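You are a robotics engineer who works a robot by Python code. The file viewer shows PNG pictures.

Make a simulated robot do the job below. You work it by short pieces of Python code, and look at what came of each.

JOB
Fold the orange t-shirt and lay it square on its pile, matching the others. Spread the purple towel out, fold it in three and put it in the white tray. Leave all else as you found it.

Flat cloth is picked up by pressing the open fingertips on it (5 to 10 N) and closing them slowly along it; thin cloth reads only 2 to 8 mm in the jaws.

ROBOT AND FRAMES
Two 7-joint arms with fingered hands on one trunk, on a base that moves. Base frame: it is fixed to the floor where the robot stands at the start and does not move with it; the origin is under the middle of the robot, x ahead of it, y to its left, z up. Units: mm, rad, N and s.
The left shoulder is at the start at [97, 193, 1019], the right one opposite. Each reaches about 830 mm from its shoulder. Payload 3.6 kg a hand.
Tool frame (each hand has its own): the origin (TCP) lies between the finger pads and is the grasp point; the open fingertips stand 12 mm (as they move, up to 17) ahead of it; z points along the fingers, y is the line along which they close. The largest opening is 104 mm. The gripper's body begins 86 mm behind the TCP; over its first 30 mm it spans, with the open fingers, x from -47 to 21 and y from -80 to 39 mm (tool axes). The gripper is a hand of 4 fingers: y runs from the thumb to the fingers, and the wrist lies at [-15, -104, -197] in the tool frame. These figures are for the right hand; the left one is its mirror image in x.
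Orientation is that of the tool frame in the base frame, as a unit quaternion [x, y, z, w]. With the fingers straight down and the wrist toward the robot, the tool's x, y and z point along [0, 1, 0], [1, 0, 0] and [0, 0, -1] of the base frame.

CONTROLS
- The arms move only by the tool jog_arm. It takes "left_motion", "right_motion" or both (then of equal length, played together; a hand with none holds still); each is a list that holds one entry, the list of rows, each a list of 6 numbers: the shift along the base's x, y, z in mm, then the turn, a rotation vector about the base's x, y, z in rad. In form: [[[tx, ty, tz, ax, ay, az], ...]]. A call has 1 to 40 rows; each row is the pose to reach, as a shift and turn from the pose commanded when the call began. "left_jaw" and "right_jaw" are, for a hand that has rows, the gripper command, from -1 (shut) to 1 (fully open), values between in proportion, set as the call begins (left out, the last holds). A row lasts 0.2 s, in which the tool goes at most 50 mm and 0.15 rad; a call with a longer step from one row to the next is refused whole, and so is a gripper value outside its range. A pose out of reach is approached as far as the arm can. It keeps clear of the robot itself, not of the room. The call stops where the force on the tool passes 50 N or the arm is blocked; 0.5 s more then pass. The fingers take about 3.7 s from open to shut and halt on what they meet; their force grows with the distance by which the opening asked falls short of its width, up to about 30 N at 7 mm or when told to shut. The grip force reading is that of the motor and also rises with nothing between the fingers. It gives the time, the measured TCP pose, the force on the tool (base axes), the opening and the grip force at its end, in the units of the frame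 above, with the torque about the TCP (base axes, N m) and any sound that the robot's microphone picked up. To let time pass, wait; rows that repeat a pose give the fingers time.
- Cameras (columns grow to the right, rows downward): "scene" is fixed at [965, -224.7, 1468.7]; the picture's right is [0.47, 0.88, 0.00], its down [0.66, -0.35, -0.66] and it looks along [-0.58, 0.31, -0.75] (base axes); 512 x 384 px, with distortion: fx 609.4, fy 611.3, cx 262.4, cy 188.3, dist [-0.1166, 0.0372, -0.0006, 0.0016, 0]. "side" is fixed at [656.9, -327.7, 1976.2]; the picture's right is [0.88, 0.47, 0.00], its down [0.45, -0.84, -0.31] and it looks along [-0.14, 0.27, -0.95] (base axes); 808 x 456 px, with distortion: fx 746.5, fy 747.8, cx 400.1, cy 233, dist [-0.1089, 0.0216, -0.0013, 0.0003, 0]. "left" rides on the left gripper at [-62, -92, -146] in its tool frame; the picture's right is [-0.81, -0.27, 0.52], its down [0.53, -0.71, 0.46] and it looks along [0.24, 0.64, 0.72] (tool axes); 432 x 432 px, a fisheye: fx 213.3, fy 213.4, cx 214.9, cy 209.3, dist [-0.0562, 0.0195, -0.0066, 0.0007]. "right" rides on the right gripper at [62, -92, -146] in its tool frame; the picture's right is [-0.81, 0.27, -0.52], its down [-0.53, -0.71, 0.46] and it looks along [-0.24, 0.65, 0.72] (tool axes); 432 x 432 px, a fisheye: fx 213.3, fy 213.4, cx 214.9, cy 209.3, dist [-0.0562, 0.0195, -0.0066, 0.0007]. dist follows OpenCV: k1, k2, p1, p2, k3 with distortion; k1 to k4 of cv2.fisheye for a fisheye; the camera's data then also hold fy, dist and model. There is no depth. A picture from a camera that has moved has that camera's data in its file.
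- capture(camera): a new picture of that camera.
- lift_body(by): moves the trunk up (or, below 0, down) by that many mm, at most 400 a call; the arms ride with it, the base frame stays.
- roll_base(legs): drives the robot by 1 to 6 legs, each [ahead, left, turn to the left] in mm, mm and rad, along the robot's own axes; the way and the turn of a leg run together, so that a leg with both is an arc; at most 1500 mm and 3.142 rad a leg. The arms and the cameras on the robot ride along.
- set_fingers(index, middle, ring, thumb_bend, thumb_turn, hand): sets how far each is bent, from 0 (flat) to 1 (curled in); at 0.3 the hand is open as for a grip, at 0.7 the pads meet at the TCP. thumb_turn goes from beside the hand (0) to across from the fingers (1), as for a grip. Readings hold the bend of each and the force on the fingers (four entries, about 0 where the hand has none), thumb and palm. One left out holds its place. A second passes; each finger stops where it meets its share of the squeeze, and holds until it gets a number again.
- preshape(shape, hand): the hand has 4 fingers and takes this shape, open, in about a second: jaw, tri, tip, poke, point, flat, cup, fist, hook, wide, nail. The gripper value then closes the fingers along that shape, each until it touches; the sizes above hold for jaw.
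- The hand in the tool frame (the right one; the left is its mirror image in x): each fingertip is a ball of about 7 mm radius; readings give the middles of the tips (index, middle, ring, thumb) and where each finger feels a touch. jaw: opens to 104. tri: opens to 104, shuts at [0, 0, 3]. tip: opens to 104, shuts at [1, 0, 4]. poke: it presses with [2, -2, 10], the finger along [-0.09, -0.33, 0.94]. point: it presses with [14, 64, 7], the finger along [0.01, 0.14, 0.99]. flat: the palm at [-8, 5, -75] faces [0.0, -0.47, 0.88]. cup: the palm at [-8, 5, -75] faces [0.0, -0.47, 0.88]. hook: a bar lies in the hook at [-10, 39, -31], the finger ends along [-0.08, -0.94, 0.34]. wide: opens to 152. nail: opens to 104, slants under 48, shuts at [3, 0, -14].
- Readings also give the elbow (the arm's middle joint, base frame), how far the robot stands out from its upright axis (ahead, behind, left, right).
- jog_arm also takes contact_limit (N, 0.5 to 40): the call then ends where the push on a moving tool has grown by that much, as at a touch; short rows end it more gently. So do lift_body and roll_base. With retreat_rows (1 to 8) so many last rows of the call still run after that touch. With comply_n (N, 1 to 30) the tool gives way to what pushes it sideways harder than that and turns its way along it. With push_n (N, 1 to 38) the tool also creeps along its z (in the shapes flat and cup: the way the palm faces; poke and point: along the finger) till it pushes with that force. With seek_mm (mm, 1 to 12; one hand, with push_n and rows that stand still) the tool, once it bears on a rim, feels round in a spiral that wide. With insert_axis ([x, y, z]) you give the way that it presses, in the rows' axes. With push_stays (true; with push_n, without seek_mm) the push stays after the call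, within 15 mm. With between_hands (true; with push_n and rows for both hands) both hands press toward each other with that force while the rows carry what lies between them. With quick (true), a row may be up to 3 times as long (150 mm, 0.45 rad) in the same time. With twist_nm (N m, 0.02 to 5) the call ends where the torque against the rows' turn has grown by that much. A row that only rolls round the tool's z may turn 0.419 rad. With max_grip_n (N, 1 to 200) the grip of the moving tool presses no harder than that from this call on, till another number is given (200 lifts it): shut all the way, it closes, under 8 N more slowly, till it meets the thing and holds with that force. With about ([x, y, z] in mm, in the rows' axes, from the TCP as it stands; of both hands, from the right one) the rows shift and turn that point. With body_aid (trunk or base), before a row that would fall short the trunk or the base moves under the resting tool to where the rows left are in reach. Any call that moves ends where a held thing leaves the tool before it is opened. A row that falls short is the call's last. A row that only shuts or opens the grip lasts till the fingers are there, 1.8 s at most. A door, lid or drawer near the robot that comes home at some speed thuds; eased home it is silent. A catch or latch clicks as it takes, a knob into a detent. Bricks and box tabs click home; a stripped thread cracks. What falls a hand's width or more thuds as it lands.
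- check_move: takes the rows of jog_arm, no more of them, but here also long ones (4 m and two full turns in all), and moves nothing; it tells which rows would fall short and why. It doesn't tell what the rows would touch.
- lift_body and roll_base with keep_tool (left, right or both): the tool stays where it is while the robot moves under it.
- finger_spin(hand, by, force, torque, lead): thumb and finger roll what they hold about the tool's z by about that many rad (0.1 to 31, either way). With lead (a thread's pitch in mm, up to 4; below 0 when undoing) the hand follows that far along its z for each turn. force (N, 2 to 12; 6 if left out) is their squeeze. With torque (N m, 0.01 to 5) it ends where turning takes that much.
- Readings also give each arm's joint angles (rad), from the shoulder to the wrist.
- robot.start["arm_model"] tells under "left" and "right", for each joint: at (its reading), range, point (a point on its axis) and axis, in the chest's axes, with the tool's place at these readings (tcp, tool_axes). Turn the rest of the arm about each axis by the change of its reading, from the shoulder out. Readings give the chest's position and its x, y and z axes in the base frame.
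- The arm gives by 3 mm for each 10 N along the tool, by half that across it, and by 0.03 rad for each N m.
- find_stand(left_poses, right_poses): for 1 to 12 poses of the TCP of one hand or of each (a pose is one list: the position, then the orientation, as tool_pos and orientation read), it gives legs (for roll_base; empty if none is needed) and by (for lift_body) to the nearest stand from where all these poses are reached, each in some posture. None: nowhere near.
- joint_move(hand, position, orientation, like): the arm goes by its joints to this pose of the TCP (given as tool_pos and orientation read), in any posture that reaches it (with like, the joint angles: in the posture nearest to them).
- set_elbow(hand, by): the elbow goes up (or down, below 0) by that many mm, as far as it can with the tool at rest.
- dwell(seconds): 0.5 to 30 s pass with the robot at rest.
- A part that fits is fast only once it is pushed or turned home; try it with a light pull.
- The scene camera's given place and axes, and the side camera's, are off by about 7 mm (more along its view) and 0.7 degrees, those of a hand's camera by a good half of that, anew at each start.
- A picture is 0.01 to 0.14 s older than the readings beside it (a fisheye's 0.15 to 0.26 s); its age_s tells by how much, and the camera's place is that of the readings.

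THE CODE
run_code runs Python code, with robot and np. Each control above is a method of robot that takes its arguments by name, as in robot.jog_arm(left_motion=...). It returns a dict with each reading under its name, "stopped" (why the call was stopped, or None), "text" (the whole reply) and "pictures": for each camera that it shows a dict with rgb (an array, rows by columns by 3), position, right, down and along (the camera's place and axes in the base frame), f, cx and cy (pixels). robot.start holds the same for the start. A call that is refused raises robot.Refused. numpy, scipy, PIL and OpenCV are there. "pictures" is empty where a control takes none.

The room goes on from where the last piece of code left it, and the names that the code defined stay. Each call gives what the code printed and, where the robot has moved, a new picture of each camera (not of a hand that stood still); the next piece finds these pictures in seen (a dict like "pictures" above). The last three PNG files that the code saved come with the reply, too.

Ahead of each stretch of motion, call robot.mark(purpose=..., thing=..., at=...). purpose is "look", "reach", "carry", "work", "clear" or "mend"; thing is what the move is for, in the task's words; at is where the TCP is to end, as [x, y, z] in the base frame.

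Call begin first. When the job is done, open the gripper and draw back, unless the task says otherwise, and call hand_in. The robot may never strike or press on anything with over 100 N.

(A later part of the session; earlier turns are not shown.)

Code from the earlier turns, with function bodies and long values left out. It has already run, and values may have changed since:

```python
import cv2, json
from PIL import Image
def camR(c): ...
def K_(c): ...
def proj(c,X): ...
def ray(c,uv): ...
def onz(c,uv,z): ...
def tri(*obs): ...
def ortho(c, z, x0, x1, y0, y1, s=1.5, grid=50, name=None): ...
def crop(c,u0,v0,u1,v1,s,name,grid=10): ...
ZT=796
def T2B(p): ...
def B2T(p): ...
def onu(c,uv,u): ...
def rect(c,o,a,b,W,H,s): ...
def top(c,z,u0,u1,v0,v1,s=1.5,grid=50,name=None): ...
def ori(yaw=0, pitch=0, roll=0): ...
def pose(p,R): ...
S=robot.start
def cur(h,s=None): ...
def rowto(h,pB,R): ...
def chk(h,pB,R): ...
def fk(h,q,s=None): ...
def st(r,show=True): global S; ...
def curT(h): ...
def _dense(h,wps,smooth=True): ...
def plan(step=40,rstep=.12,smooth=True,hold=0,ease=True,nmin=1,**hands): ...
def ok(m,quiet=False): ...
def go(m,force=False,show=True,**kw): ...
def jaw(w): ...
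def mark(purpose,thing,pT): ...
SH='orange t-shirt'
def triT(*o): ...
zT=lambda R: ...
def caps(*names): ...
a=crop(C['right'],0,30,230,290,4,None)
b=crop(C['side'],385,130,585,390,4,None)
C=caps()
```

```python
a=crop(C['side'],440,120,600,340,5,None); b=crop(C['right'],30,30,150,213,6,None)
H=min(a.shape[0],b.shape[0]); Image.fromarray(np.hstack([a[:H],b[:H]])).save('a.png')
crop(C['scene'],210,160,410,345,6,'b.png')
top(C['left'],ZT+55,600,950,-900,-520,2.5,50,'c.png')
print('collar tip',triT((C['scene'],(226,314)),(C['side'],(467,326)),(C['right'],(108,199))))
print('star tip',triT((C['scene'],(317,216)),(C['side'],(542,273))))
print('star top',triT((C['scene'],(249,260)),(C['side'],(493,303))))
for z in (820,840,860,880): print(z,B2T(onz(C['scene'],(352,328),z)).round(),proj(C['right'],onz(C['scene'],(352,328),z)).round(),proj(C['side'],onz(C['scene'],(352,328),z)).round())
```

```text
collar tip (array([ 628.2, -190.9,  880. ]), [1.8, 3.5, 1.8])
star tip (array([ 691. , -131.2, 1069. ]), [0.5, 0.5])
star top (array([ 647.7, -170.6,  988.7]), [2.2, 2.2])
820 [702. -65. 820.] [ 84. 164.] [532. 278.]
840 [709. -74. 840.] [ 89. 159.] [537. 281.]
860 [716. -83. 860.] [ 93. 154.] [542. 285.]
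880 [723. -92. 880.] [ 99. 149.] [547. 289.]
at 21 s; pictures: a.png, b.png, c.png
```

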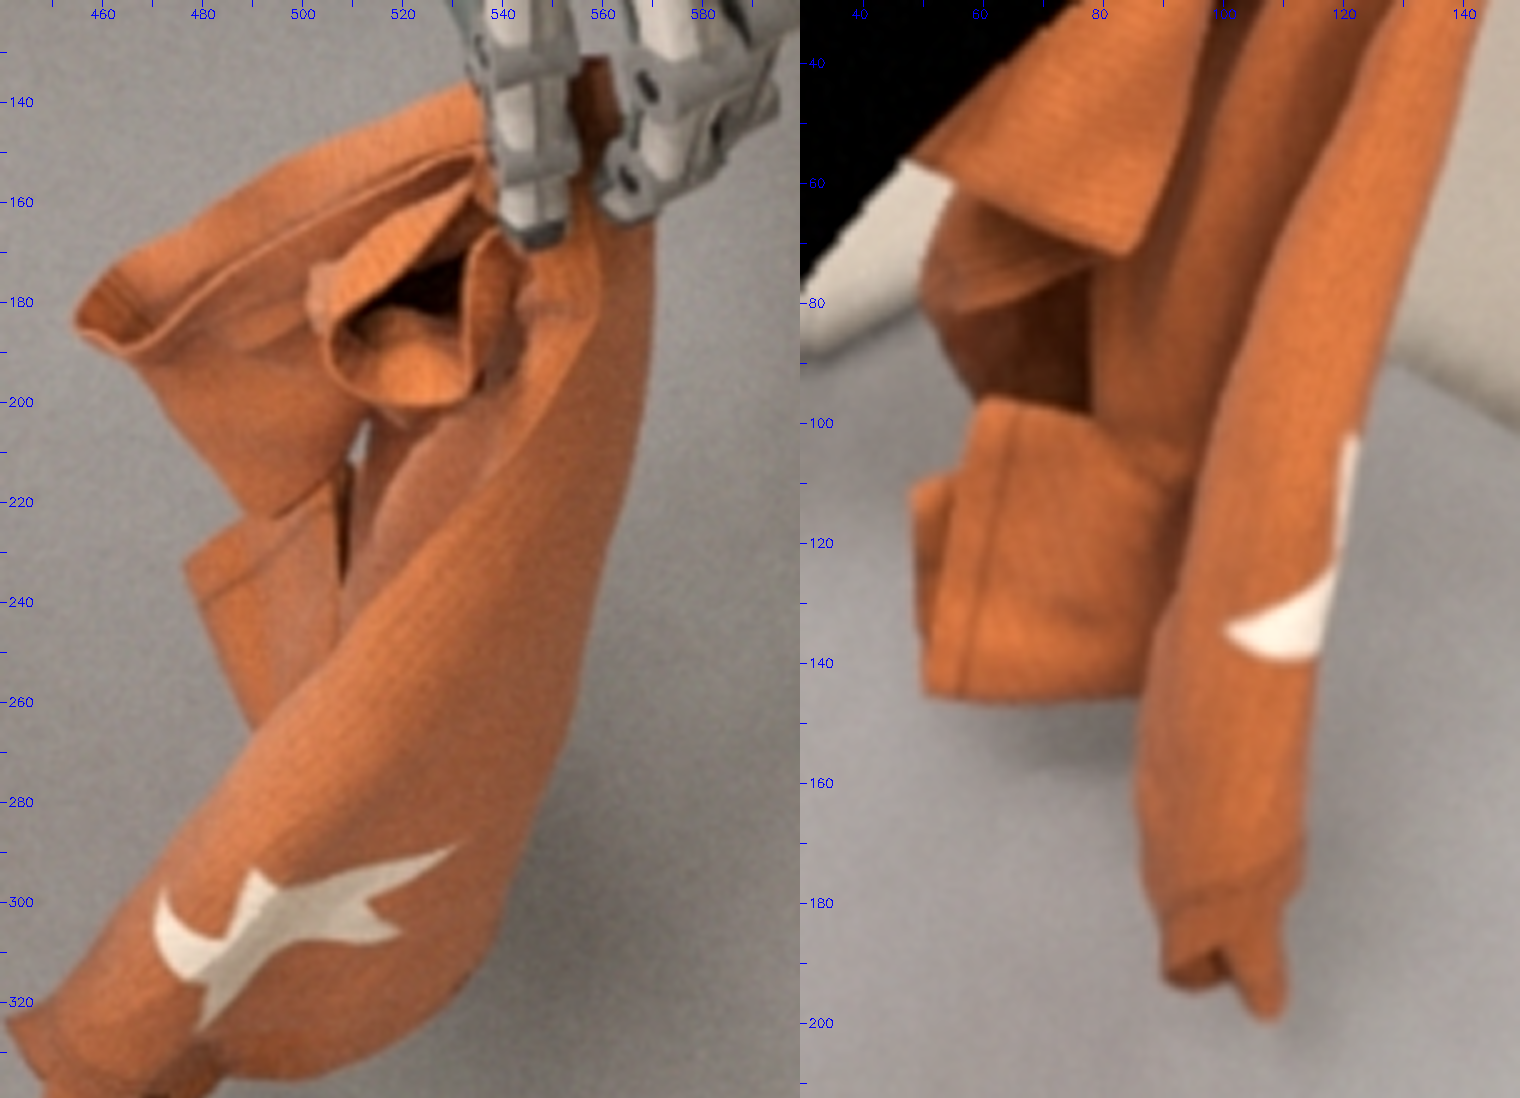

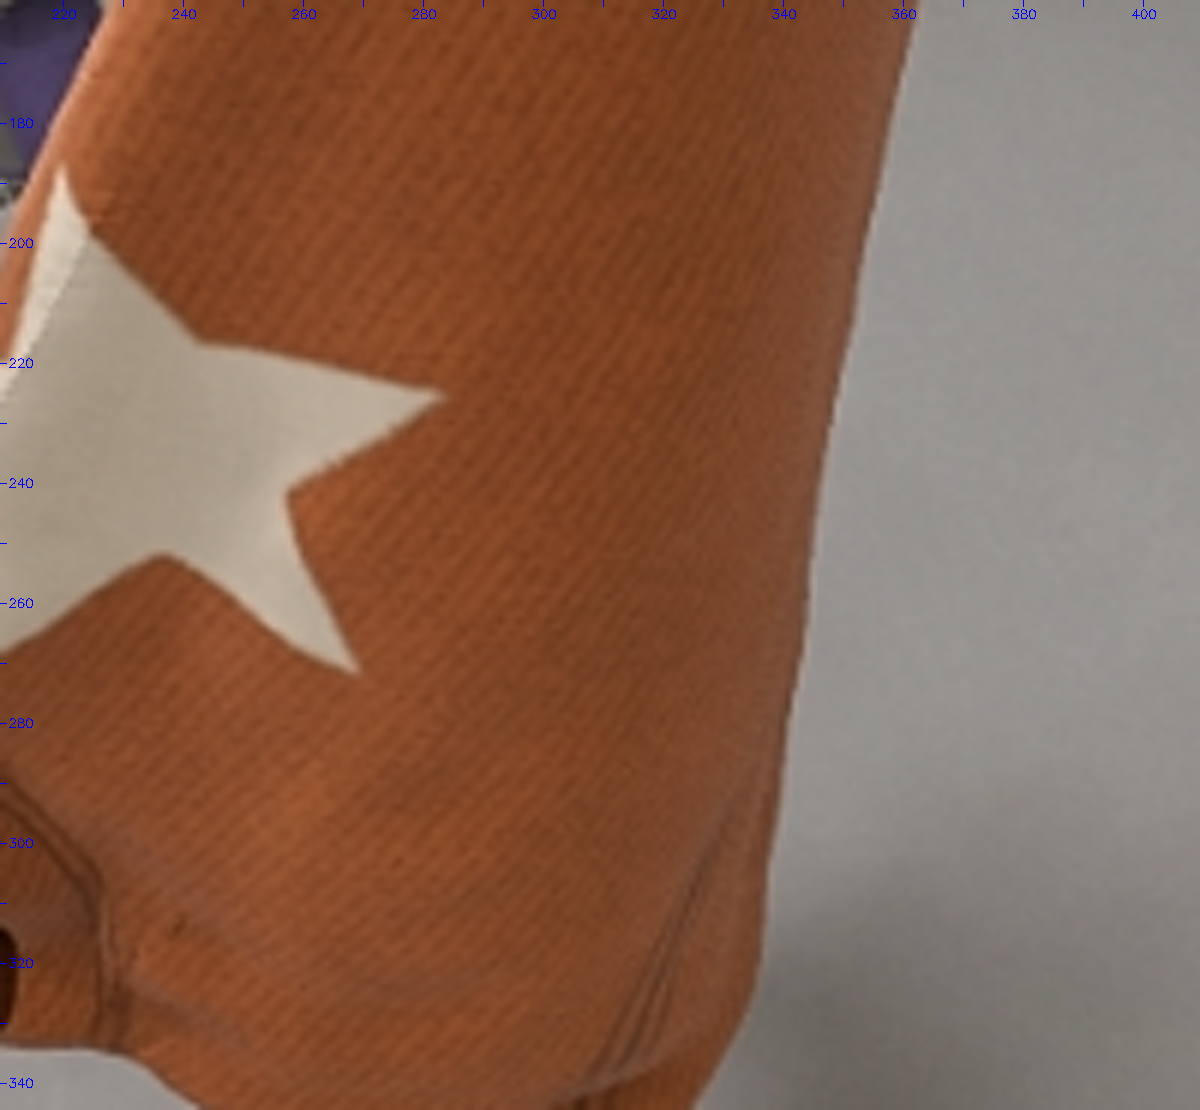

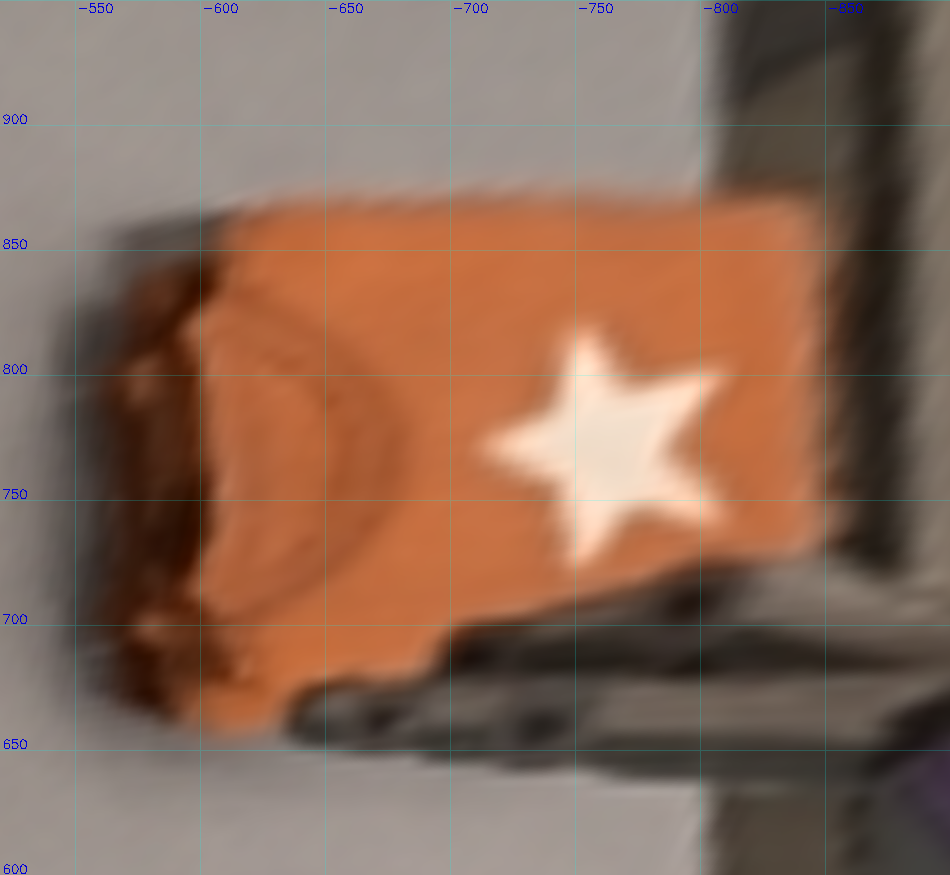

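```python
C=caps()
a=crop(C['side'],440,120,620,340,5,None); b=crop(C['right'],20,30,150,213,6,None)
H=min(a.shape[0],b.shape[0]); Image.fromarray(np.hstack([a[:H],b[:H]])).save('a.png')
crop(C['scene'],180,160,420,365,5,'b.png')
C2=caps('scene'); print(np.abs(C2['scene']['rgb'].astype(int)-C['scene']['rgb']).mean())
```

```text
3.032072279188368
at 25 s; pictures: a.png, b.png
```

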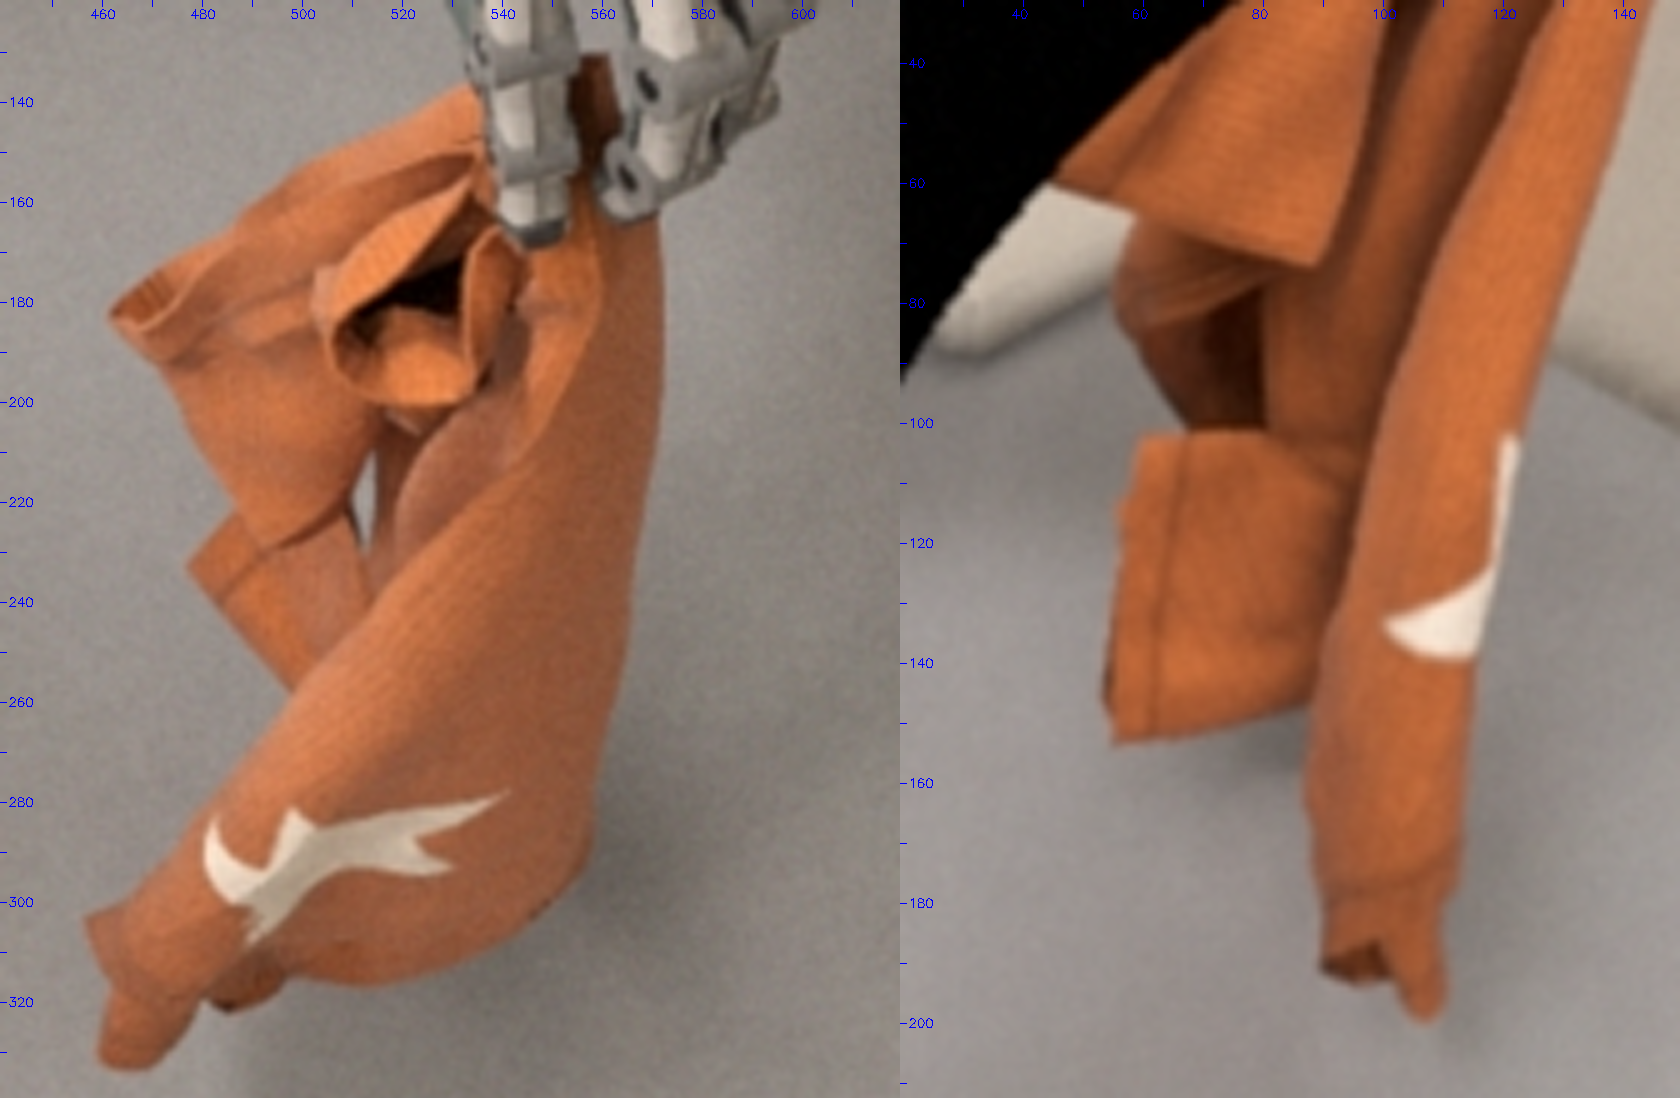

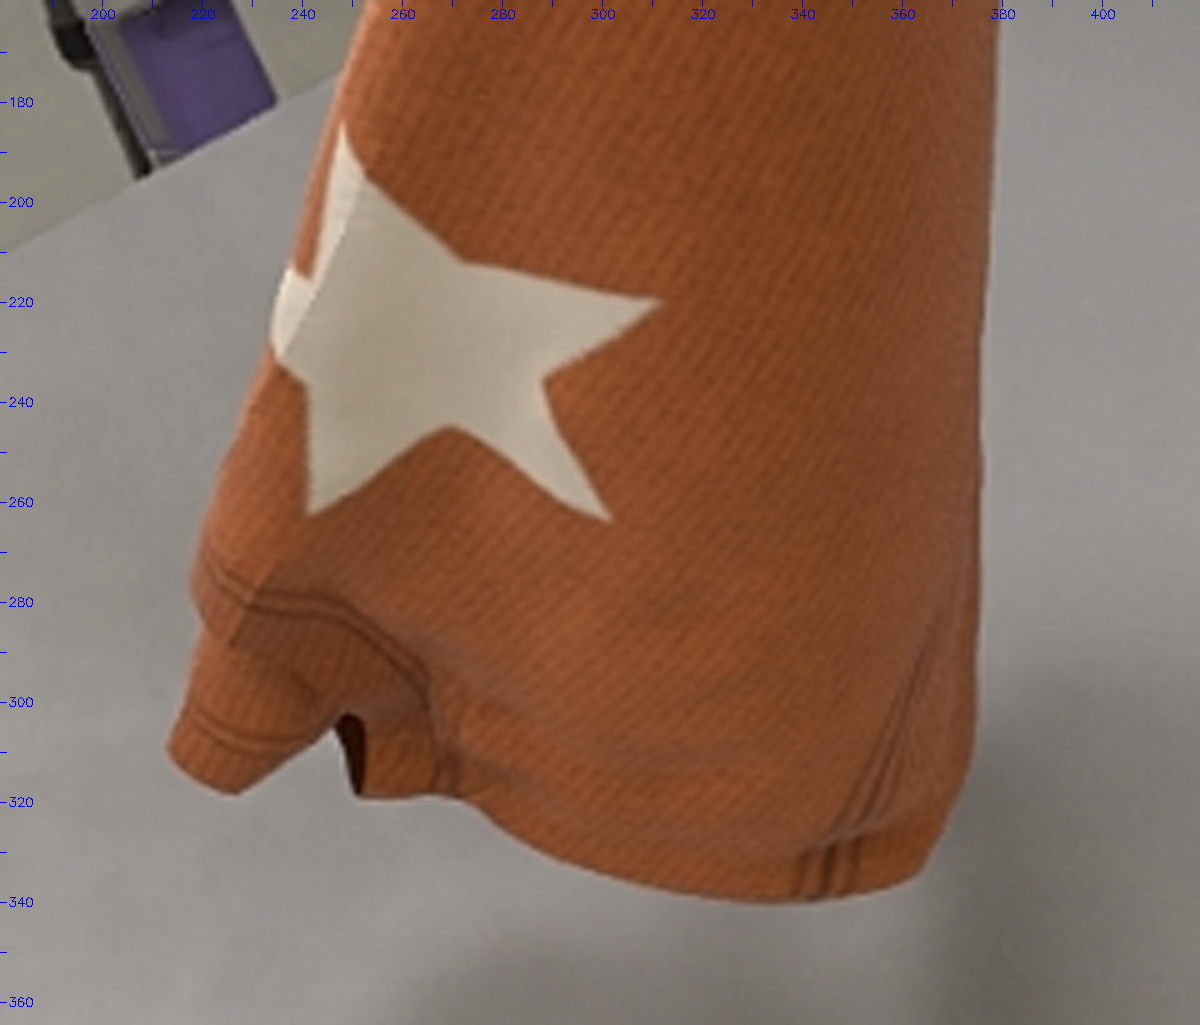

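```python
mark('work',SH,(630,230,1030))
go(plan(step=30,left=[((640,-70,1280),ori(-.9,.7)),((635,90,1170),ori(-.9,.55)),((630,230,1030),ori(-.9,.4))]))
C=caps()
crop(C['scene'],170,130,512,384,4,'a.png')
top(C['side'],ZT+15,450,900,-300,250,2.4,50,'b.png')
crop(C['right'],10,60,170,230,6,'c.png')
```

```text
left T [ 629.3  230.6 1030.3] F [0.4 0.2 0.1] w 0.0 g 29.9 ff [0.0, 0.1, 0.1, 0.0, 0.0, 0.1]
right T [ 515.6 -346.7 1114.5] F [-0.1 -0.1  0.1] w 103.7 g 0.1 ff [0.1, 0.0, 0.0, 0.0, 0.0, 0.1]
t 28.8 base [103.3, 14.8, 0.141] chest [154.9, 21.4, 1173.8] [-397.0, 140.0]
at 29 s; pictures: scene, left, side, a.png, b.png, c.png
```

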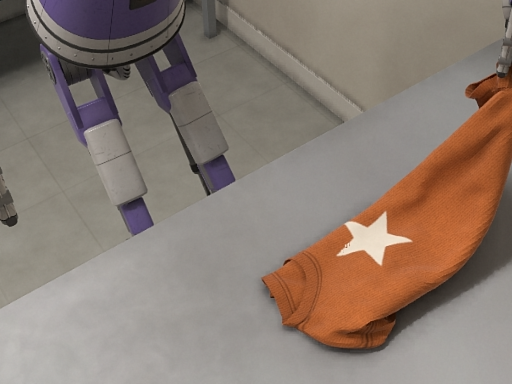

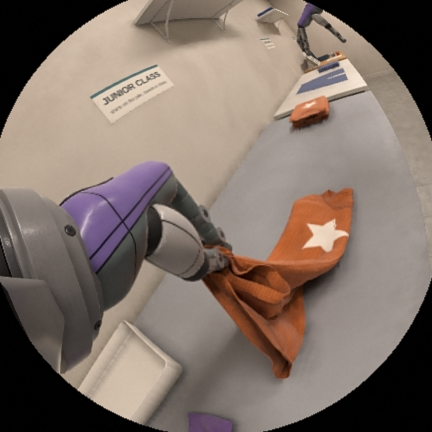

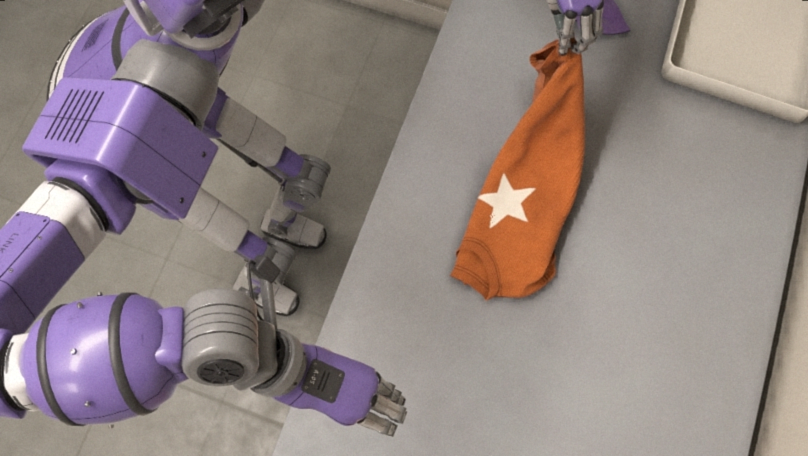

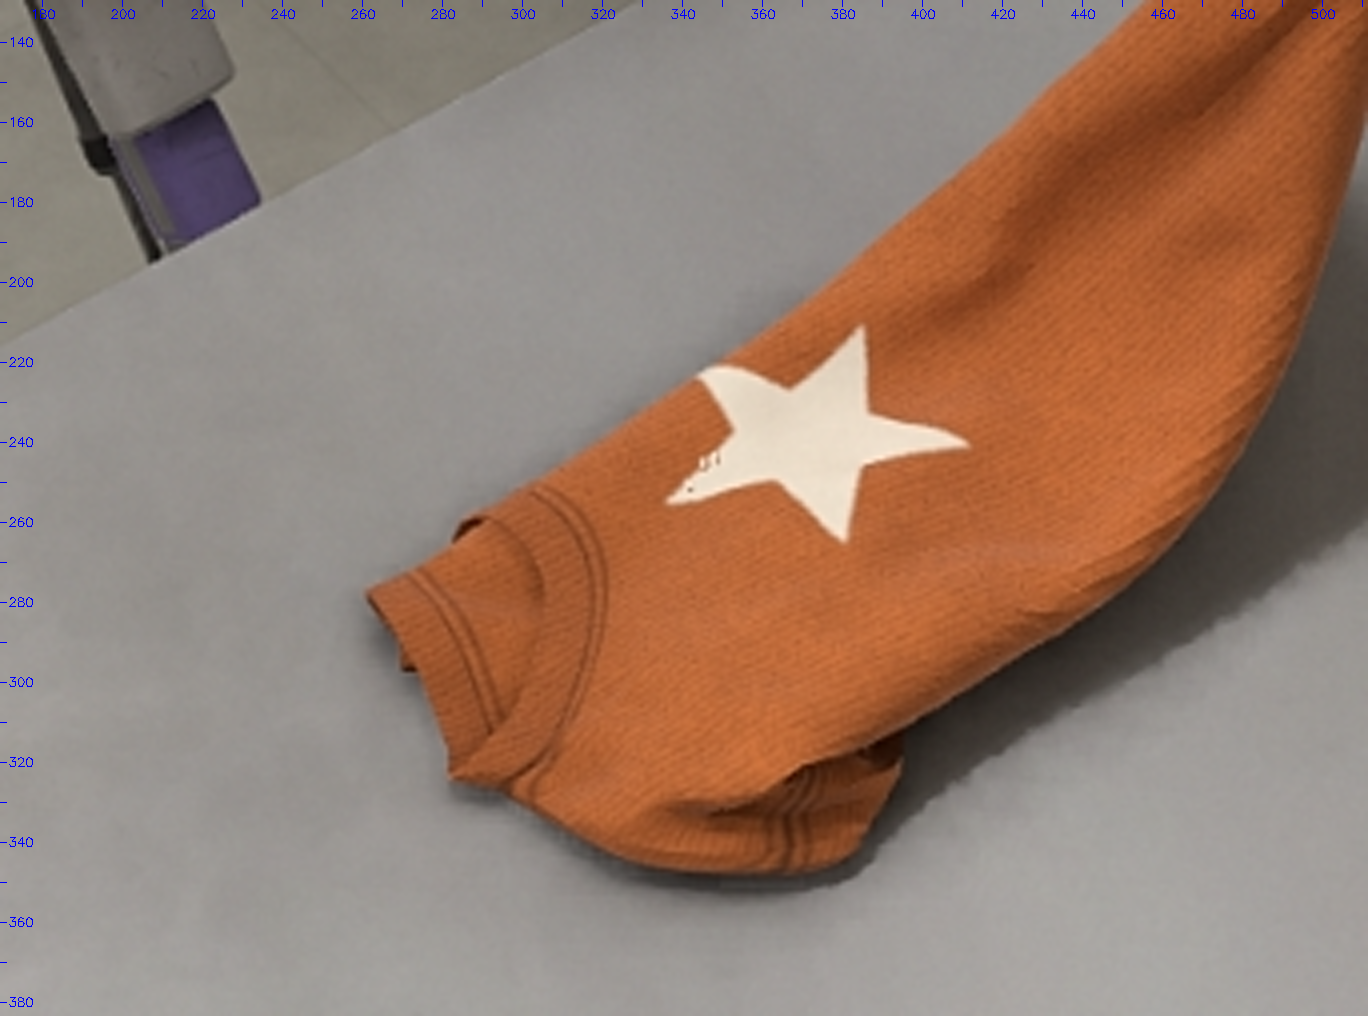

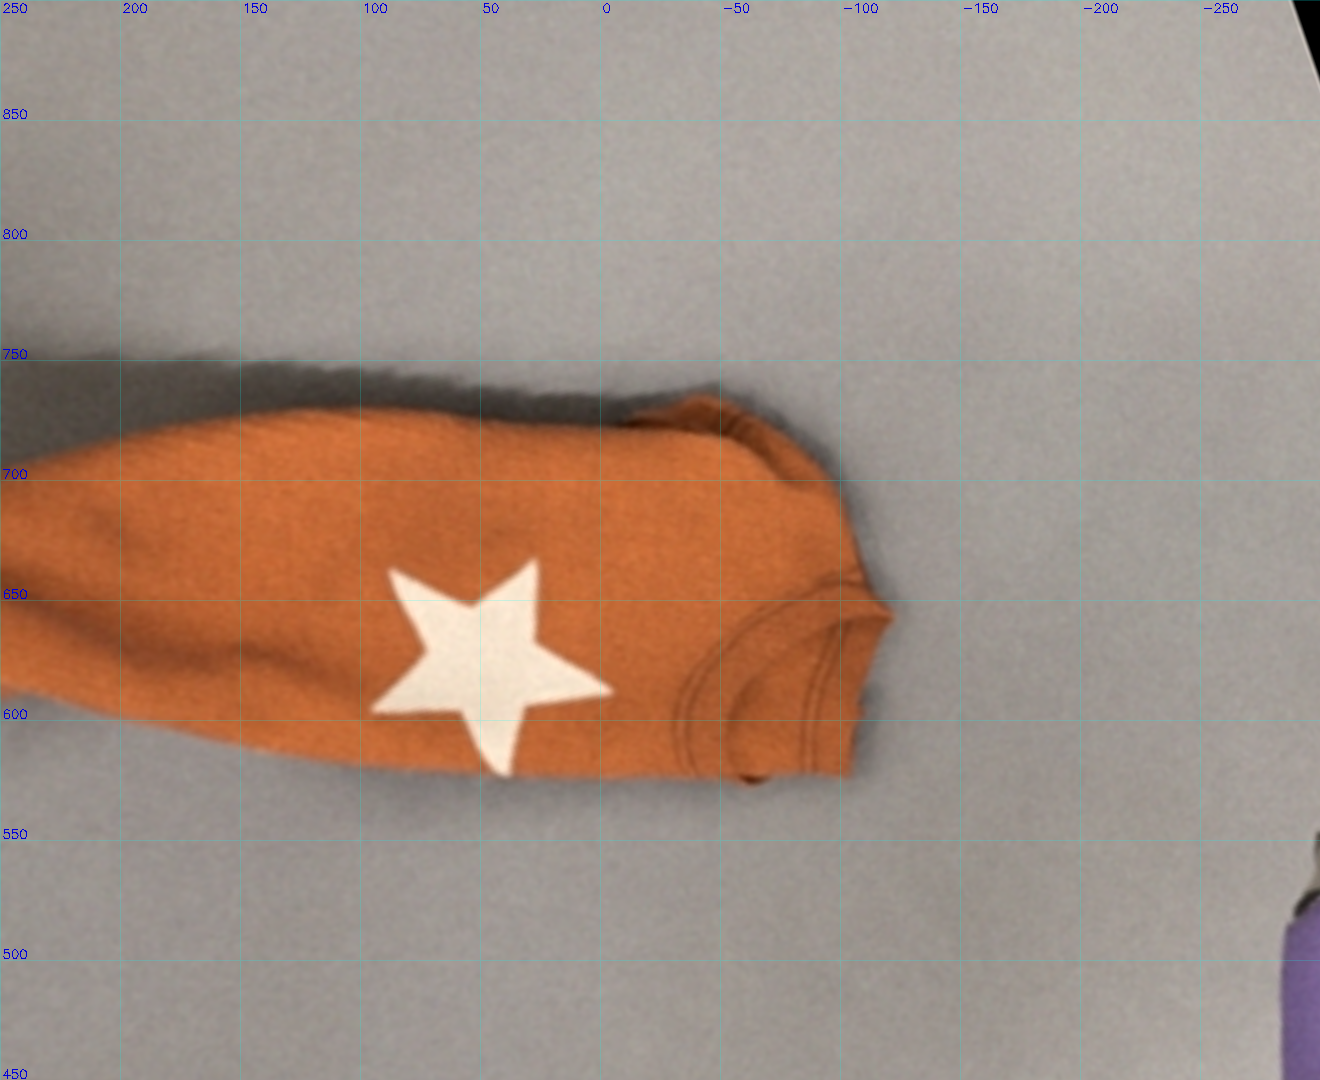

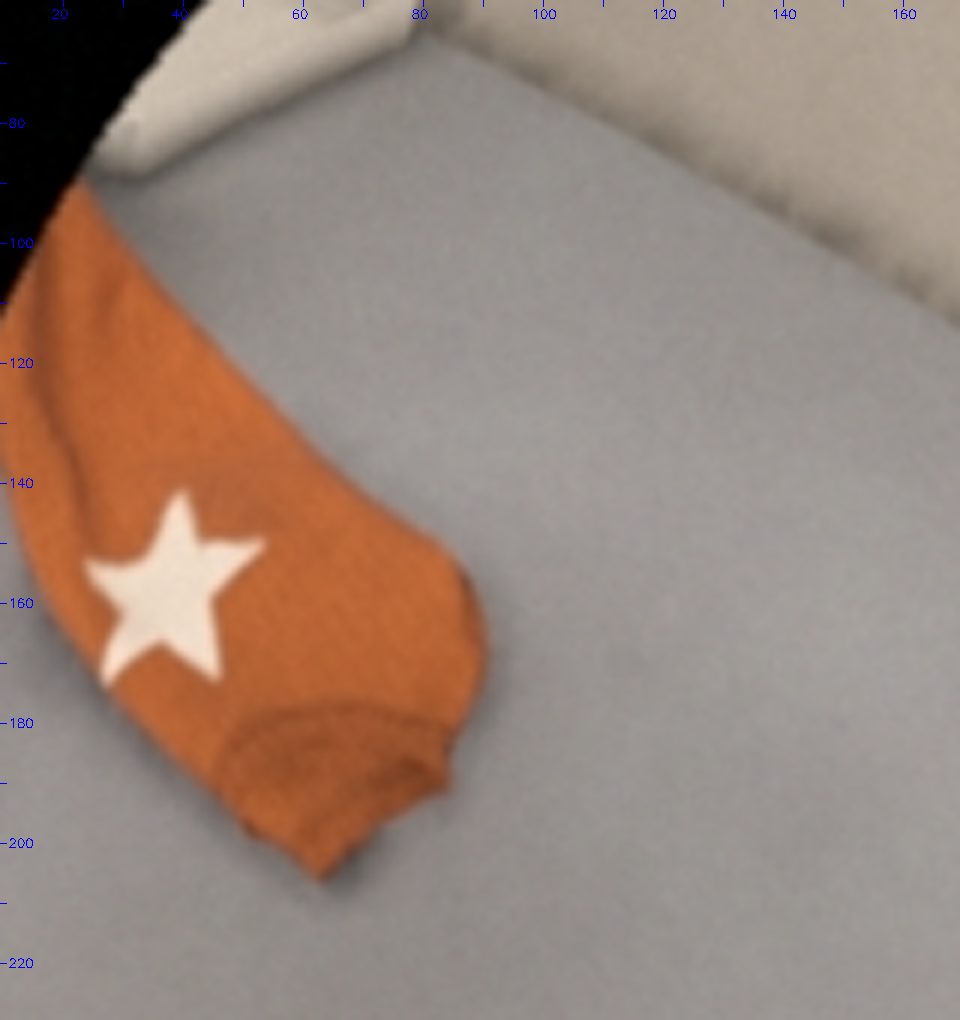

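```python
def T2px(c,p): return proj(c,T2B(p))
def pxT(c,uv,z): return B2T(onz(c,uv,z)).round(1)
zz=ZT+15
for nm,sc,tp in [('star top',(336,255),(612,-5)),('star arm',(381,265),(667,27)),('neck',(281,323),(643,-121)),('collar near',(261,278),(577,-105)),('seam',(368,335),(727,-56))]:
    sp=T2px(C['side'],(tp[0],tp[1],zz)); print(nm,triT((C['scene'],sc),(C['side'],sp)))
print(triT((C['scene'],(336,255)),(C['side'],T2px(C['side'],(612,-5,zz))),(C['right'],(46,173))))
print(triT((C['scene'],(281,323)),(C['side'],T2px(C['side'],(643,-121,zz))),(C['right'],(84,190))))
crop(C['side'],480,230,580,320,10,'a.png')
m=plan(right=[((700,-130,930),ori(-.5))]); ok(m)
m=plan(right=[((700,-130,930),ori(-.5)),((725,-60,810),ori(-.5))]); ok(m)
```

```text
star top (array([611.3, -10.8, 821.4]), [2.1, 2.1])
star arm (array([664.8,  14.5, 839.7]), [1.6, 1.6])
neck (array([ 642.5, -122.9,  808.6]), [2.5, 2.5])
collar near (array([ 576.7, -106.4,  810.4]), [1.5, 1.5])
seam (array([724.7, -62.6, 833.5]), [0.3, 0.3])
(array([612.3, -11.2, 828.5]), [5.0, 0.4, 5.0])
(array([ 643.8, -121.6,  816.6]), [6.4, 1.3, 7.2])
CHECK: 10 rows ['every row is in reach']
CHECK: 14 rows ['every row is in reach']
at 31 s; pictures: scene, side, a.png
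```

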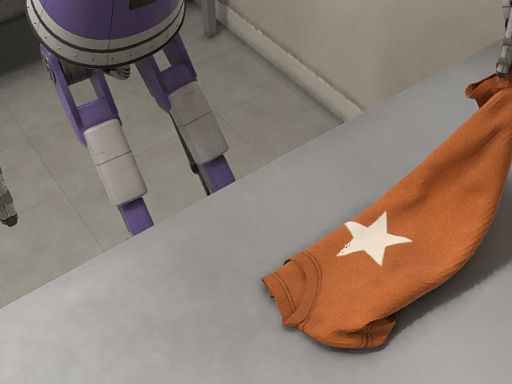

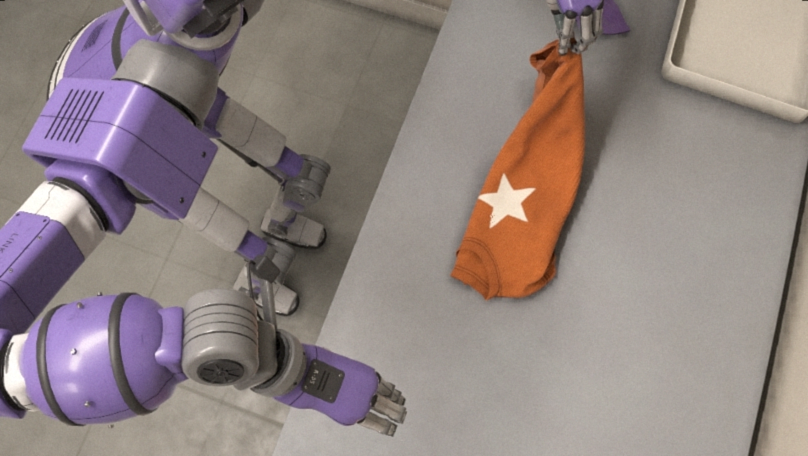

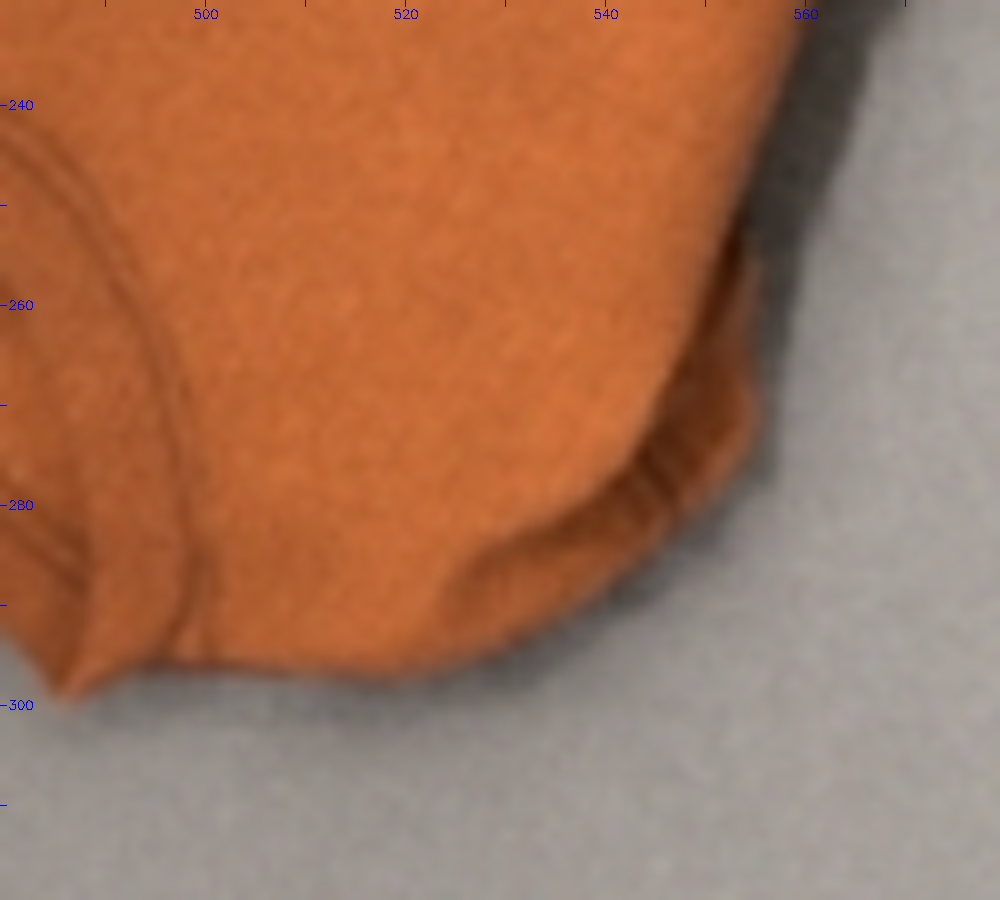

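```python
mark('reach',SH,(722,-95,880))
go(plan(right=[((670,-170,980),ori(-.35)),((722,-95,880),ori(-.55))]),right_jaw=jaw(44))
C3=caps()
crop(C3['right'],40,120,270,350,5,'a.png')
```

```text
left T [ 629.8  230.1 1030.1] F [ 0.1 -0.  -0.1] w 0.0 g 30.1 ff [0.0, 0.1, 0.0, 0.1, 0.0, 0.0]
right T [721.9 -95.  879.8] F [-0.5 -0.4  0.1] w 43.9 g 0.1 ff [0.1, 0.0, 0.0, 0.0, 0.0, 0.0]
t 35.9 base [103.3, 14.8, 0.141] chest [155.1, 21.2, 1172.9] [-397.0, 140.0]
at 36 s; pictures: scene, right, side, a.png
```

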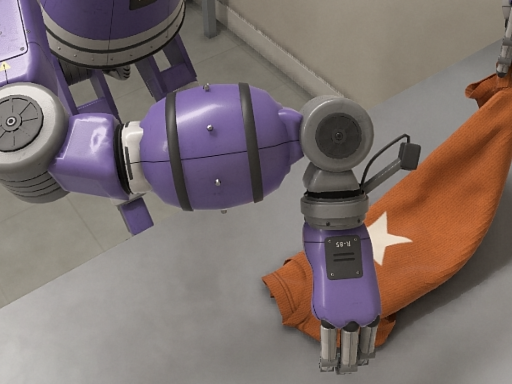

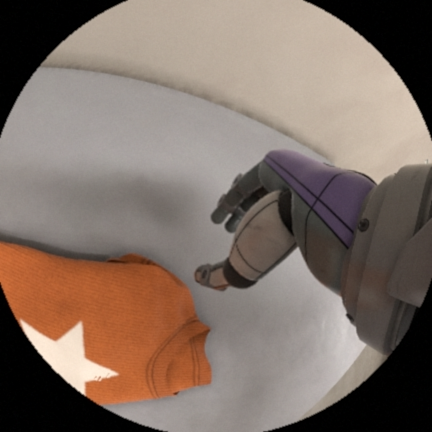

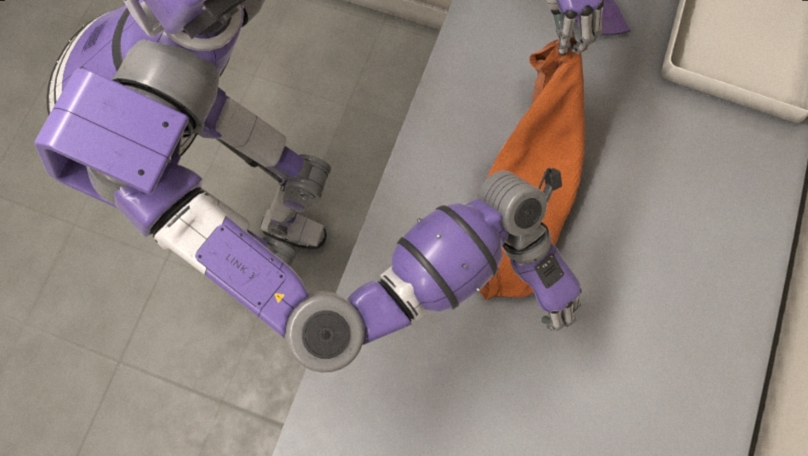

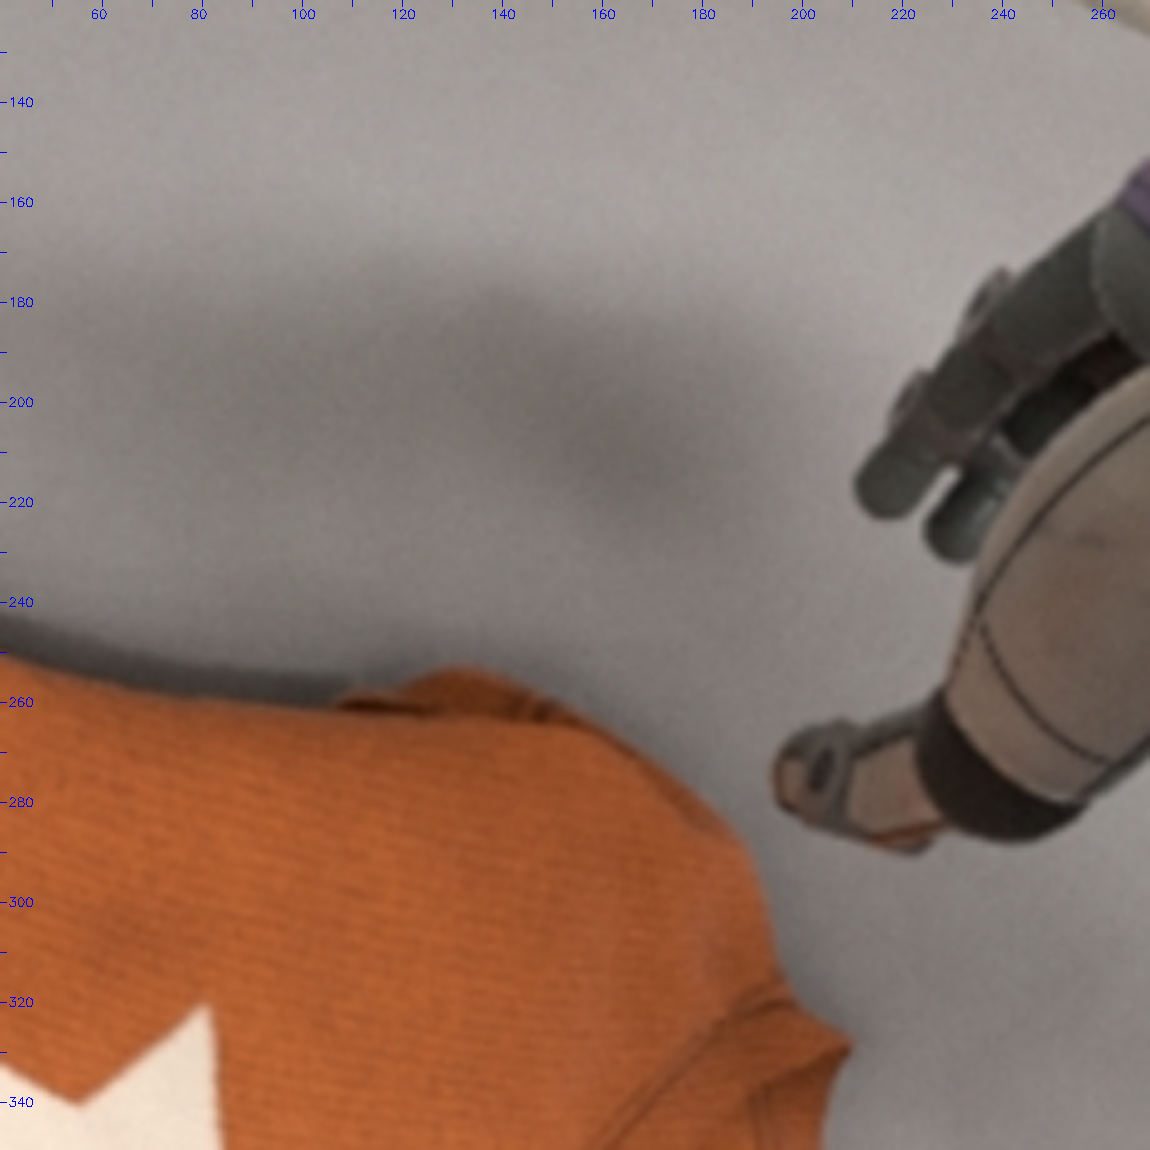

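```python
def tips(h,s=None):
    s=s or S; p,R=cur(h,s); return np.array([p+R@np.array(t) for t in s[h+'_fingertips']])
def show_pts(c,X,half,s,ctr=None):
    uv=proj(c,X); m=(uv.mean(0) if ctr is None else np.array(ctr)).astype(int); H,W=c['rgb'].shape[:2]
    u0=int(np.clip(m[0]-half,0,W-2*half)); v0=int(np.clip(m[1]-half,0,H-2*half))
    im=crop(c,u0,v0,u0+2*half,v0+2*half,s,None,grid=5 if s>=10 else 10)
    for q in uv: cv2.circle(im,(int((q[0]-u0+.5)*s),int((q[1]-v0+.5)*s)),3,(255,0,0),-1)
    return im
S3=S
Image.fromarray(np.hstack([show_pts(C3['scene'],tips('right'),30,12),show_pts(C3['side'],tips('right'),30,12)])).save('a.png')
Image.fromarray(np.hstack([show_pts(C3['right'],tips('right'),45,8),show_pts(C3['left'],tips('right'),30,12)])).save('b.png')
def star_pts(c,box):
    u0,v0,u1,v1=box; s=6
    im=cv2.resize(c['rgb'][v0:v1,u0:u1],None,fx=s,fy=s,interpolation=cv2.INTER_CUBIC).astype(float)
    return im
Image.fromarray(np.hstack([crop(C['left'],280,175,370,265,8,None),crop(C['side'],440,160,560,304,5,None)])).save('c.png')
for k in ('scene','side','right','left'): print(k,proj(C3[k],tips('right')).round(1).tolist())
```

```text
scene [[359.3, 353.9], [343.3, 355.7], [328.1, 355.7], [344.5, 306.0]]
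side [[560.5, 302.4], [552.3, 309.7], [545.0, 316.3], [532.0, 275.7]]
right [[216.8, 222.1], [230.9, 231.0], [247.0, 237.0], [204.0, 279.9]]
left [[280.8, 176.6], [285.1, 172.6], [288.2, 167.2], [297.0, 178.5]]
at 36 s; pictures: a.png, b.png, c.png
```

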